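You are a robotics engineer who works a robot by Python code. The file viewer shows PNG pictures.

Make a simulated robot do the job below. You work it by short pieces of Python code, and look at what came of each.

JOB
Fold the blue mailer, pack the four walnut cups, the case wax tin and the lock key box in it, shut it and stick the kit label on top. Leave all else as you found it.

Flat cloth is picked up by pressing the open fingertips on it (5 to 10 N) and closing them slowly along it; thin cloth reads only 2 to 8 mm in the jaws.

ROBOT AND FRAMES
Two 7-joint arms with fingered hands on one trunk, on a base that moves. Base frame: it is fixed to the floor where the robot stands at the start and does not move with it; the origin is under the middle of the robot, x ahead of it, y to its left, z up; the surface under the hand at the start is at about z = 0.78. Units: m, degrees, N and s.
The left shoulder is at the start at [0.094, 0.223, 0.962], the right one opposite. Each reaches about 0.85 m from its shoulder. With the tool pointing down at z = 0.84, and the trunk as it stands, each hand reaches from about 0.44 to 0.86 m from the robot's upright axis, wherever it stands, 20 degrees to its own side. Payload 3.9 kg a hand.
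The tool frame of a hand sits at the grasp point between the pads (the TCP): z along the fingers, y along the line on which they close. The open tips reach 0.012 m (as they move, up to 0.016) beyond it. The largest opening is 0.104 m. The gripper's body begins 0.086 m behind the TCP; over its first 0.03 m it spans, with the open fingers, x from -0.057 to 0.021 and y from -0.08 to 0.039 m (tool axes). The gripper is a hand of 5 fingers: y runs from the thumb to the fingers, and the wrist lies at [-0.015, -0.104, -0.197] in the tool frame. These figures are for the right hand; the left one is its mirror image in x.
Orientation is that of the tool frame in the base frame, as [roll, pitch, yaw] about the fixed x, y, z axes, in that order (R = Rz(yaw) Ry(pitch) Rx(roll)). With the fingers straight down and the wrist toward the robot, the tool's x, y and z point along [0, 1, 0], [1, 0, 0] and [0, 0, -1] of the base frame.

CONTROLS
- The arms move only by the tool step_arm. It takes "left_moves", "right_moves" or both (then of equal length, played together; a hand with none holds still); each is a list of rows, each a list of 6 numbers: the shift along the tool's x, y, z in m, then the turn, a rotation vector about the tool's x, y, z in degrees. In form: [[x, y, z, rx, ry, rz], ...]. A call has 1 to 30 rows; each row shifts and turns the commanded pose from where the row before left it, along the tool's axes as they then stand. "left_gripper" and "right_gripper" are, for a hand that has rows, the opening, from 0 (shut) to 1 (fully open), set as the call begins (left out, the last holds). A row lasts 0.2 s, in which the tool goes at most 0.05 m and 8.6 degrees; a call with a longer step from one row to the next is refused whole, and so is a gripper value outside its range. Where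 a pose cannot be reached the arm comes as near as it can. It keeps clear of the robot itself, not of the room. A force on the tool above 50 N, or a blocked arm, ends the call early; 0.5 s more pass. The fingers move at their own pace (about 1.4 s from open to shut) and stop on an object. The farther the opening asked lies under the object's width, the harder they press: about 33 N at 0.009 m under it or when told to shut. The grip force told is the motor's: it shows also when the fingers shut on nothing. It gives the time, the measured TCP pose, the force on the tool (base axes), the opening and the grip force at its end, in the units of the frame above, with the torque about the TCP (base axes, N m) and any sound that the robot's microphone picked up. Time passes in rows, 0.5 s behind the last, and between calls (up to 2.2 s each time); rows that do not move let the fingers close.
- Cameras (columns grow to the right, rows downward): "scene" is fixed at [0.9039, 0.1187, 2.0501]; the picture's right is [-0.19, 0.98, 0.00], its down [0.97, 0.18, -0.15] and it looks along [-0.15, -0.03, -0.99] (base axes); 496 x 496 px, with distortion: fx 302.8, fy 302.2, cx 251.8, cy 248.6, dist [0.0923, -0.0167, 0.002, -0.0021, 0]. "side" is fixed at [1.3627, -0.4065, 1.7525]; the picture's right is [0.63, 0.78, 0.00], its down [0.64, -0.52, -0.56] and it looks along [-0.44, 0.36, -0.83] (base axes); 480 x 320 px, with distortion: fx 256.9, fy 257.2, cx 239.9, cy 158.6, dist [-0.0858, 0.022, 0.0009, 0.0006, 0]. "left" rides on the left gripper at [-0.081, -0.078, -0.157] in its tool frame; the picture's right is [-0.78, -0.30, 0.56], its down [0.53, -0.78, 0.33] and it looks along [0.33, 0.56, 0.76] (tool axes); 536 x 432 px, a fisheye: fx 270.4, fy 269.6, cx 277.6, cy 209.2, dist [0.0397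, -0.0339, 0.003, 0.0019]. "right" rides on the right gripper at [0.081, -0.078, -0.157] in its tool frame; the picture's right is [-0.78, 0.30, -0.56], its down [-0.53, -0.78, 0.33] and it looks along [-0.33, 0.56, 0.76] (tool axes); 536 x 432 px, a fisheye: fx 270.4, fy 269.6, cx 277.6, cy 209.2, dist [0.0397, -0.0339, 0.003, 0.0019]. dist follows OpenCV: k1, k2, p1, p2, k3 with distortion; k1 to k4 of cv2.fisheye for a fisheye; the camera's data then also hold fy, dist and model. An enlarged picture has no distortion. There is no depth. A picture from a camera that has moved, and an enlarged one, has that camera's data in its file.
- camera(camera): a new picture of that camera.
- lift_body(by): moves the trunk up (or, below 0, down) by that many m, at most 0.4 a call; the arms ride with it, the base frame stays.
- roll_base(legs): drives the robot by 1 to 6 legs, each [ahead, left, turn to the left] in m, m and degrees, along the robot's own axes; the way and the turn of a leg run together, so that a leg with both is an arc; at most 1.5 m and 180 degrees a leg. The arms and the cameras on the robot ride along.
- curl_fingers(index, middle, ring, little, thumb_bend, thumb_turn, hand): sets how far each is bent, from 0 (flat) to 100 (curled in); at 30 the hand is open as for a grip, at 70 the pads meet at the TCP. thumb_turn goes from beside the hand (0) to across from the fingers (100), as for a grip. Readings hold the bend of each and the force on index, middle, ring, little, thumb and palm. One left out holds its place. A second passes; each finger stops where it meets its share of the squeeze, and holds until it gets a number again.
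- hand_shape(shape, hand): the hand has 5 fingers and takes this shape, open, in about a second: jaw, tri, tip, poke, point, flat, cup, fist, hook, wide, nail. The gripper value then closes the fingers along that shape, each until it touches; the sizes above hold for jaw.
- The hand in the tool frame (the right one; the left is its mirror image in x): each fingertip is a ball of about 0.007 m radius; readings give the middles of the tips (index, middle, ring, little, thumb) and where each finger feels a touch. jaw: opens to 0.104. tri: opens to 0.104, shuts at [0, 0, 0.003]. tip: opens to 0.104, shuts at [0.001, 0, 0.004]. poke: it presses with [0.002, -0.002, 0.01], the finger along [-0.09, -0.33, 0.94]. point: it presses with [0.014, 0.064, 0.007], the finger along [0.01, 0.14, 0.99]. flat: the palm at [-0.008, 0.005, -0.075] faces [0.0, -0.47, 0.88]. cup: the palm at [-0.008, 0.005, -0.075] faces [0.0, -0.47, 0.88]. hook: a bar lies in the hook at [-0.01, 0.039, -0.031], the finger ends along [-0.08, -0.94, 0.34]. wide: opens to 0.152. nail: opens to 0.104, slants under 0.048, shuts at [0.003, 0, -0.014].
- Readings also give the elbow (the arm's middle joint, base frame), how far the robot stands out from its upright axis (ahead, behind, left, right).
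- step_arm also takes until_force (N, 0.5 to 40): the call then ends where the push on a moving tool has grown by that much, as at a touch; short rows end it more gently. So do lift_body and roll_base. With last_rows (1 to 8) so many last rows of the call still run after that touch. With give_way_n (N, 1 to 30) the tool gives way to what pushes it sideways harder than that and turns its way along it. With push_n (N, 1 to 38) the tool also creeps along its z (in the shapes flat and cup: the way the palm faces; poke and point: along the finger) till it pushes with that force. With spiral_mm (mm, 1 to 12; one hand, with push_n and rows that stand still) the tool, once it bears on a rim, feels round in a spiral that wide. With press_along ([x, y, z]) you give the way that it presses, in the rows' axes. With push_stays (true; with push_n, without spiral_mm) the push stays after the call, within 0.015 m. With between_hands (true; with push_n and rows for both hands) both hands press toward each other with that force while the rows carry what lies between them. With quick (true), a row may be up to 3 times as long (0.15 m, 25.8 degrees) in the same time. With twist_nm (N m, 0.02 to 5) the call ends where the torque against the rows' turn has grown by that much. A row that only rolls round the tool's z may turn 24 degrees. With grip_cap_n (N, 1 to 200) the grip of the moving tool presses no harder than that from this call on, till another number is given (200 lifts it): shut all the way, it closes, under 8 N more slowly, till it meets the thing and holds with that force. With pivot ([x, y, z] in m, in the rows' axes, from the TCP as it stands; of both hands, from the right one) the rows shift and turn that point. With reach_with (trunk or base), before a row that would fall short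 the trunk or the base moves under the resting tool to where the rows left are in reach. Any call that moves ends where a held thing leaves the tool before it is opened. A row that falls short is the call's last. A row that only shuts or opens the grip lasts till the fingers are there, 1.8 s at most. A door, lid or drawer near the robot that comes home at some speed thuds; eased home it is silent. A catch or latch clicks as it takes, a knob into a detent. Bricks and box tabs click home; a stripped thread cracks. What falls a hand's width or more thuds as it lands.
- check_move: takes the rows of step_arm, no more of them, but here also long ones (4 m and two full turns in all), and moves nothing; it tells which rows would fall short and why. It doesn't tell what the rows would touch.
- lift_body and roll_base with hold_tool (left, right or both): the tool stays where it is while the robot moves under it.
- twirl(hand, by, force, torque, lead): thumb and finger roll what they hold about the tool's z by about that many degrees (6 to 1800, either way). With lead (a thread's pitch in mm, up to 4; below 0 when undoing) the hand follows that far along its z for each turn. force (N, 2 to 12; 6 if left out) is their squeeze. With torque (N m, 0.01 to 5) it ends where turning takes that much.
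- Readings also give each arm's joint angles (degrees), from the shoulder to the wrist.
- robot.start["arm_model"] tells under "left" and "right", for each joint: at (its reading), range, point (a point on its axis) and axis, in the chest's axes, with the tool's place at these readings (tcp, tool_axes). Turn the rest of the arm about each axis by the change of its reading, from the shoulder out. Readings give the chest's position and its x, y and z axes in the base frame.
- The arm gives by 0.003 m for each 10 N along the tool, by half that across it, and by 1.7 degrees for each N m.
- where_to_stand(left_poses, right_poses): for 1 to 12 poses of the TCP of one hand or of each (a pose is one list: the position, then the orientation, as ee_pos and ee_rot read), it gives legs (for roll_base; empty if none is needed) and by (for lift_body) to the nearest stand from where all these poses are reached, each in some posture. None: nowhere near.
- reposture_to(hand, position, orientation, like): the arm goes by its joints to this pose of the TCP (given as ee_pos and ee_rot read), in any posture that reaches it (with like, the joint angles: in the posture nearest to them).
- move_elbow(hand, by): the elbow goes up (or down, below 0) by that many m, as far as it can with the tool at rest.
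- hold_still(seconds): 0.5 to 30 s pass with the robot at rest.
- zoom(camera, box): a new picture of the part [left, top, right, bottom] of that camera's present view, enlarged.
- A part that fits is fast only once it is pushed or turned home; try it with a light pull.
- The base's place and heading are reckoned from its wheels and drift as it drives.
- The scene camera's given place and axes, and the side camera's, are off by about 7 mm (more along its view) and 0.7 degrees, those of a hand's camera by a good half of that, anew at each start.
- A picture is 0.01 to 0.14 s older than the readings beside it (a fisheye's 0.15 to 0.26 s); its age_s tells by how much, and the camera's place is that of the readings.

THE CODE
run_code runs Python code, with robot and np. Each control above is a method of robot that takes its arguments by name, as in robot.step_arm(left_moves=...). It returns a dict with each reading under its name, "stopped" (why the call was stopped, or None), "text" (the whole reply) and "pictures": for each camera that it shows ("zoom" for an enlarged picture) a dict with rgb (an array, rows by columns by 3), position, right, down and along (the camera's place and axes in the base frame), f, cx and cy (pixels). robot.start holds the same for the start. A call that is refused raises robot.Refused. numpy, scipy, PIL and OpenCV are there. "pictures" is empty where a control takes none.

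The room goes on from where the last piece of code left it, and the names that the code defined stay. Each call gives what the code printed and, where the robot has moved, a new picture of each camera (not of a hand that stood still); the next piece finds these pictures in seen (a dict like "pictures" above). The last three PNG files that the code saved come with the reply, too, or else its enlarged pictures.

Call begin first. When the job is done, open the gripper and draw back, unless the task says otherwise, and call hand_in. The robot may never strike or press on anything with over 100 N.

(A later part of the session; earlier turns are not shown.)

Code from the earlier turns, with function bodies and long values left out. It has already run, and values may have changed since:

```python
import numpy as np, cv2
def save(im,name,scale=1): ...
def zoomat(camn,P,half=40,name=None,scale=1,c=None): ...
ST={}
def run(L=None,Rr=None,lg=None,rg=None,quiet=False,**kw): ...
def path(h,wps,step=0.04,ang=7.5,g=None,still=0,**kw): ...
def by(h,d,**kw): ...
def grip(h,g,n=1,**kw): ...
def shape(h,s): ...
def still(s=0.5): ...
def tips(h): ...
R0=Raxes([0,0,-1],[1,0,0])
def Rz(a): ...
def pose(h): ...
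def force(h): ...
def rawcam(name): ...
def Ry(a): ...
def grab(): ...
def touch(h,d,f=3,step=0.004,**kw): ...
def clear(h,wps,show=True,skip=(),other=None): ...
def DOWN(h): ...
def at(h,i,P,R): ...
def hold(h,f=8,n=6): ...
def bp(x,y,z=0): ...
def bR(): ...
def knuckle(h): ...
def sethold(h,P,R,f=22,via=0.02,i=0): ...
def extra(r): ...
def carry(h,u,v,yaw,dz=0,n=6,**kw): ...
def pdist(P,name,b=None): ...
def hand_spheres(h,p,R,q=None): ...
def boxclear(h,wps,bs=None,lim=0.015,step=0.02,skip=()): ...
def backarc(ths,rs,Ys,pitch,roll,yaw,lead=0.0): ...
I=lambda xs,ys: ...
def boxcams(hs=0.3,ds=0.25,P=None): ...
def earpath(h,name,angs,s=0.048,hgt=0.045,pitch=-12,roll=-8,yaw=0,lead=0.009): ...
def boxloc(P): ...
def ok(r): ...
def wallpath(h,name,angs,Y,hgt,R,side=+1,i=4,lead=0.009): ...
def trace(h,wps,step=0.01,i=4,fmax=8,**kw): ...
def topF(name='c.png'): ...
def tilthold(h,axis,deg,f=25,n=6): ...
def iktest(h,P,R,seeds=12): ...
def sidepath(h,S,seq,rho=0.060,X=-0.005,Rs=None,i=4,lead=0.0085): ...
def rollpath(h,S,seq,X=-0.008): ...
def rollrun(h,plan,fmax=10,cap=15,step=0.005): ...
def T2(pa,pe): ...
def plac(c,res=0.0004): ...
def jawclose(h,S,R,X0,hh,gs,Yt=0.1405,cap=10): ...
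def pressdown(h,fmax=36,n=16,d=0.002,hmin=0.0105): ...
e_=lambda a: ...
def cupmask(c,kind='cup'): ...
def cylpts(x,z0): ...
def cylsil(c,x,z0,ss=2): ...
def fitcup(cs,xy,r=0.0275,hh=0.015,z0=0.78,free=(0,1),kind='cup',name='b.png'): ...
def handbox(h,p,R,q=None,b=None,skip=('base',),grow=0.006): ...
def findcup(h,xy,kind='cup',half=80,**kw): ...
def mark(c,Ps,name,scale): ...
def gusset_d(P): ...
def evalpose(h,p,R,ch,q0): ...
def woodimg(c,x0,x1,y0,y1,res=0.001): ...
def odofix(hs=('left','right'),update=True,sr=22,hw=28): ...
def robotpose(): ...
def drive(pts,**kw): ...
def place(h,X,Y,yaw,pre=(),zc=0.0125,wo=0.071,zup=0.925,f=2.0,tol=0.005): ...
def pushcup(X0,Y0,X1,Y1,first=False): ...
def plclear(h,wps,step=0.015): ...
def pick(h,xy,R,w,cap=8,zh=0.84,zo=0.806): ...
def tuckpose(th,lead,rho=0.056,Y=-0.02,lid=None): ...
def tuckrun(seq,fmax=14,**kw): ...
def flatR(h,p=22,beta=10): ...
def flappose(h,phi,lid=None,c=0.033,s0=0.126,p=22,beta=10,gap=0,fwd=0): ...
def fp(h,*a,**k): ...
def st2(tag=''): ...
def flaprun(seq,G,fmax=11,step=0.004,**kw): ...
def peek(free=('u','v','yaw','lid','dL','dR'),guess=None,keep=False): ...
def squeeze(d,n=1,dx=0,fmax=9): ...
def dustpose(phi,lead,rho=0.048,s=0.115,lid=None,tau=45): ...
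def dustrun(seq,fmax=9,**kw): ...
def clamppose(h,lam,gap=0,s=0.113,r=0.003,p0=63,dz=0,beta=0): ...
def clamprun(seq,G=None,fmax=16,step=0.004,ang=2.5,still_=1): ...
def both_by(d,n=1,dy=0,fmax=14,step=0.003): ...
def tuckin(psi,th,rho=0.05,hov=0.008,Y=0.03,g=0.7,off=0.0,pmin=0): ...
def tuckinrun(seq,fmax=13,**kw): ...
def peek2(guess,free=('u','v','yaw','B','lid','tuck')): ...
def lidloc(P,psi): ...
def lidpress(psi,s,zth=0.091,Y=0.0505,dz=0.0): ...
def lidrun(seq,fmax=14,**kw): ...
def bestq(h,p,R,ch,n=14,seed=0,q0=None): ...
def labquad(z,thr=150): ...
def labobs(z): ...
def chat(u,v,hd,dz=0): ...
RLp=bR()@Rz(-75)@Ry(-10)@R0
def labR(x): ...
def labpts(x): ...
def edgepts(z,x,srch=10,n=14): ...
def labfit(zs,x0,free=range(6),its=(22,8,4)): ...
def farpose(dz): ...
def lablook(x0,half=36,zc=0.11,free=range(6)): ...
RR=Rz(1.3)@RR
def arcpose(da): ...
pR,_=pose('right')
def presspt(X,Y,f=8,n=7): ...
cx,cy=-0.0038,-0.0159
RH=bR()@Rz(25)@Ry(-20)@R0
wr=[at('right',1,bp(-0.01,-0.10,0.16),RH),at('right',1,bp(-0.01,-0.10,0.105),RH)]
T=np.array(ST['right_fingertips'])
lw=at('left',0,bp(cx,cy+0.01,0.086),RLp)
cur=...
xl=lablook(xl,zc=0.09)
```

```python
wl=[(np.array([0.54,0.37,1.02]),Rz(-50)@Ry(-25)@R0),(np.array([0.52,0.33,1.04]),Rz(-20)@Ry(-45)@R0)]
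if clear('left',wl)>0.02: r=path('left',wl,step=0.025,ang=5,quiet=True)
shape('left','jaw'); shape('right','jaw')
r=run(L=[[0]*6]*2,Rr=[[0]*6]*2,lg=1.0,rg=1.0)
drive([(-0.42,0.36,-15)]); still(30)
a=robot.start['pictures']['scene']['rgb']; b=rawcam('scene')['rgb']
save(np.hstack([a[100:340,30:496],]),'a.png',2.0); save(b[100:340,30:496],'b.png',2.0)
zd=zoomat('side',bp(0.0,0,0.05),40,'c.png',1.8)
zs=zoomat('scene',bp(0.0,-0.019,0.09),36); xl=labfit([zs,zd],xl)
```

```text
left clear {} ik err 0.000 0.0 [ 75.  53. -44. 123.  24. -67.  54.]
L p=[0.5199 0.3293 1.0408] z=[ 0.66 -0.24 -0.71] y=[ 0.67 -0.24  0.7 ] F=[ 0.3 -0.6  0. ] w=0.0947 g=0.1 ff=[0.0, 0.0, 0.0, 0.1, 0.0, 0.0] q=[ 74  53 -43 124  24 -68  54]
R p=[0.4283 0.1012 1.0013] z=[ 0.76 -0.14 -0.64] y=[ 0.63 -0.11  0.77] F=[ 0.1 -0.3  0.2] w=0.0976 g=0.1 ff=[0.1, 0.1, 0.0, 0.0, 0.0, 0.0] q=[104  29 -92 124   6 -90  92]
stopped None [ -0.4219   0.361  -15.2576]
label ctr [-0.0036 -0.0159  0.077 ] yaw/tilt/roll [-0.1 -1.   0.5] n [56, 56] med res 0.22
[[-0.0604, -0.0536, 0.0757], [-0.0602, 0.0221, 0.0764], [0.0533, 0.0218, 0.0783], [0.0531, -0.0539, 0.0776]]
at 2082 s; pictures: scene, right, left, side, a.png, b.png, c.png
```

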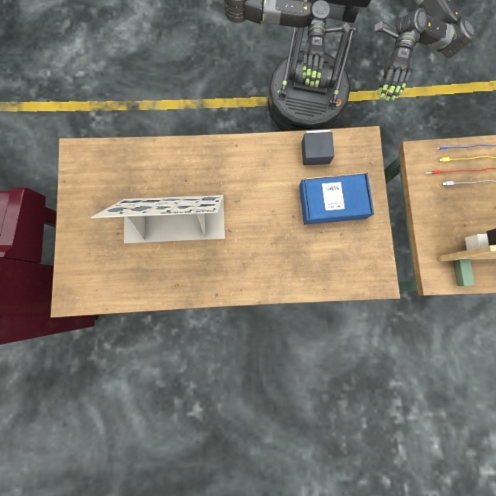

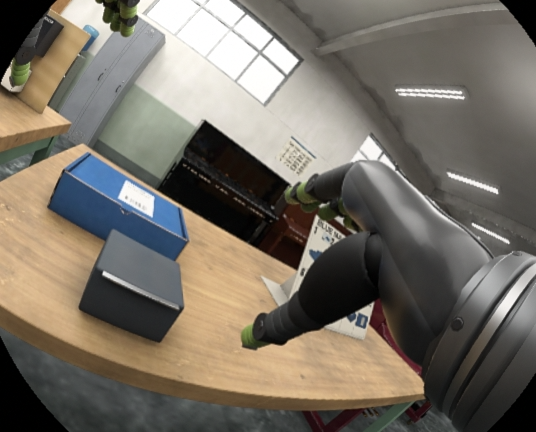

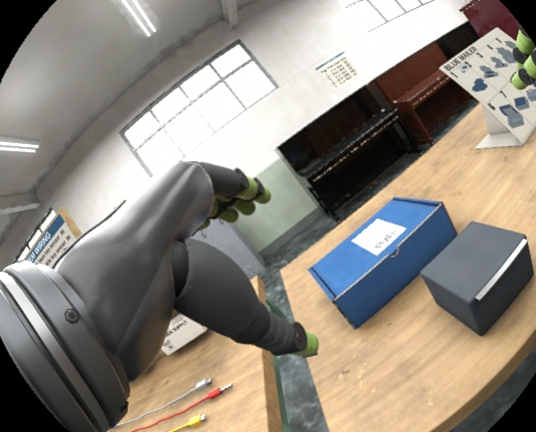

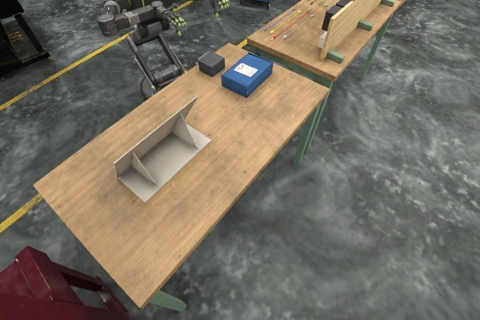

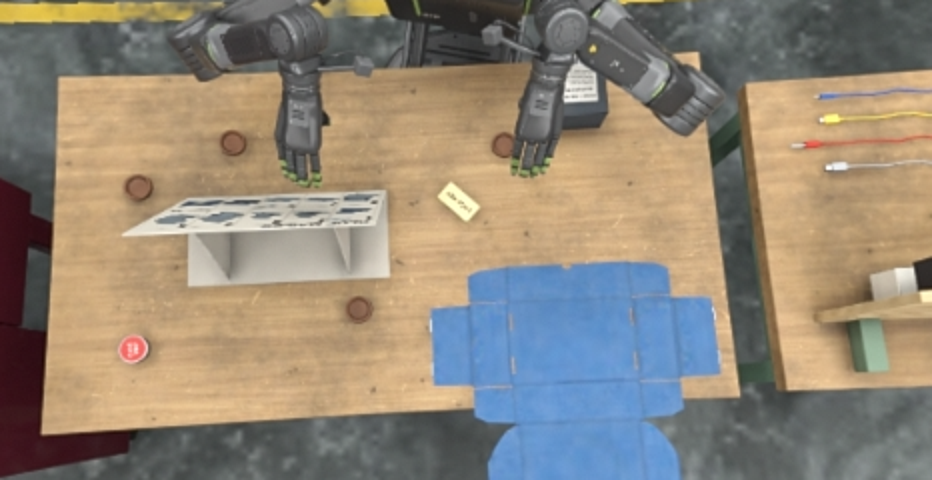

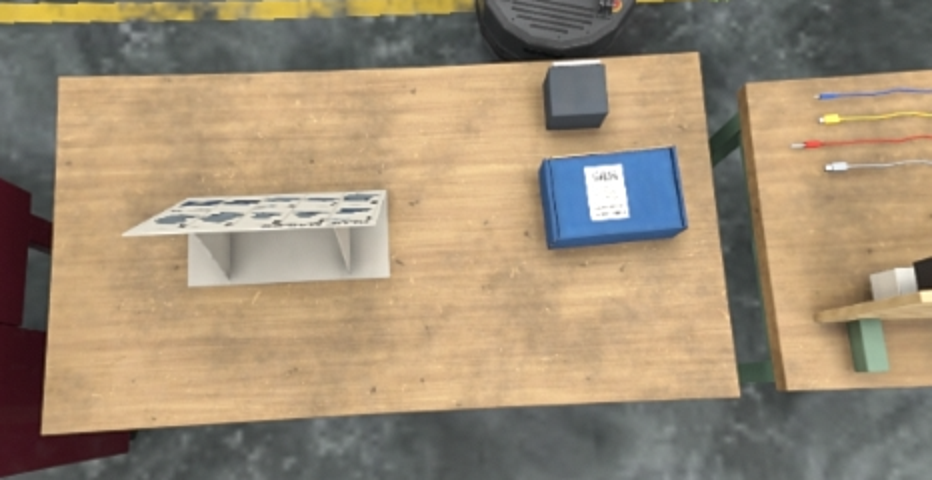

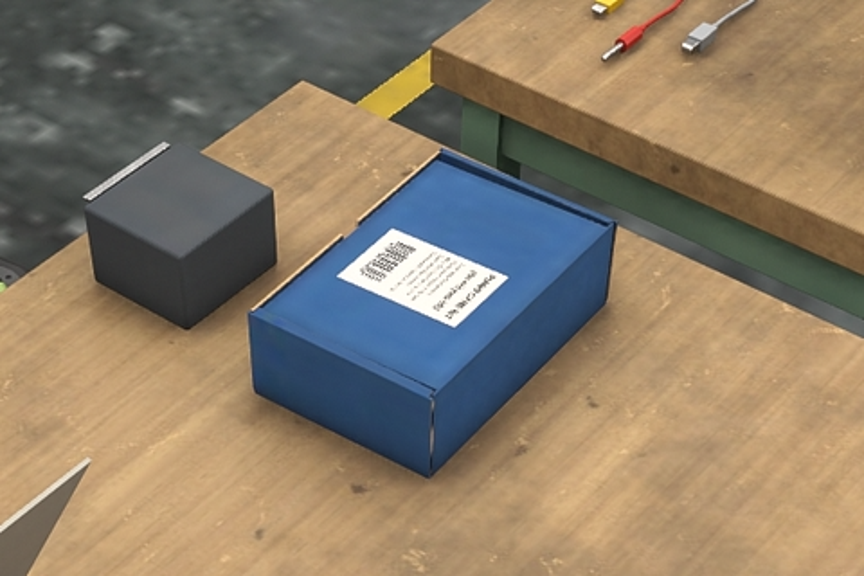

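Request:
hand_in()

```text
Handed in.
```

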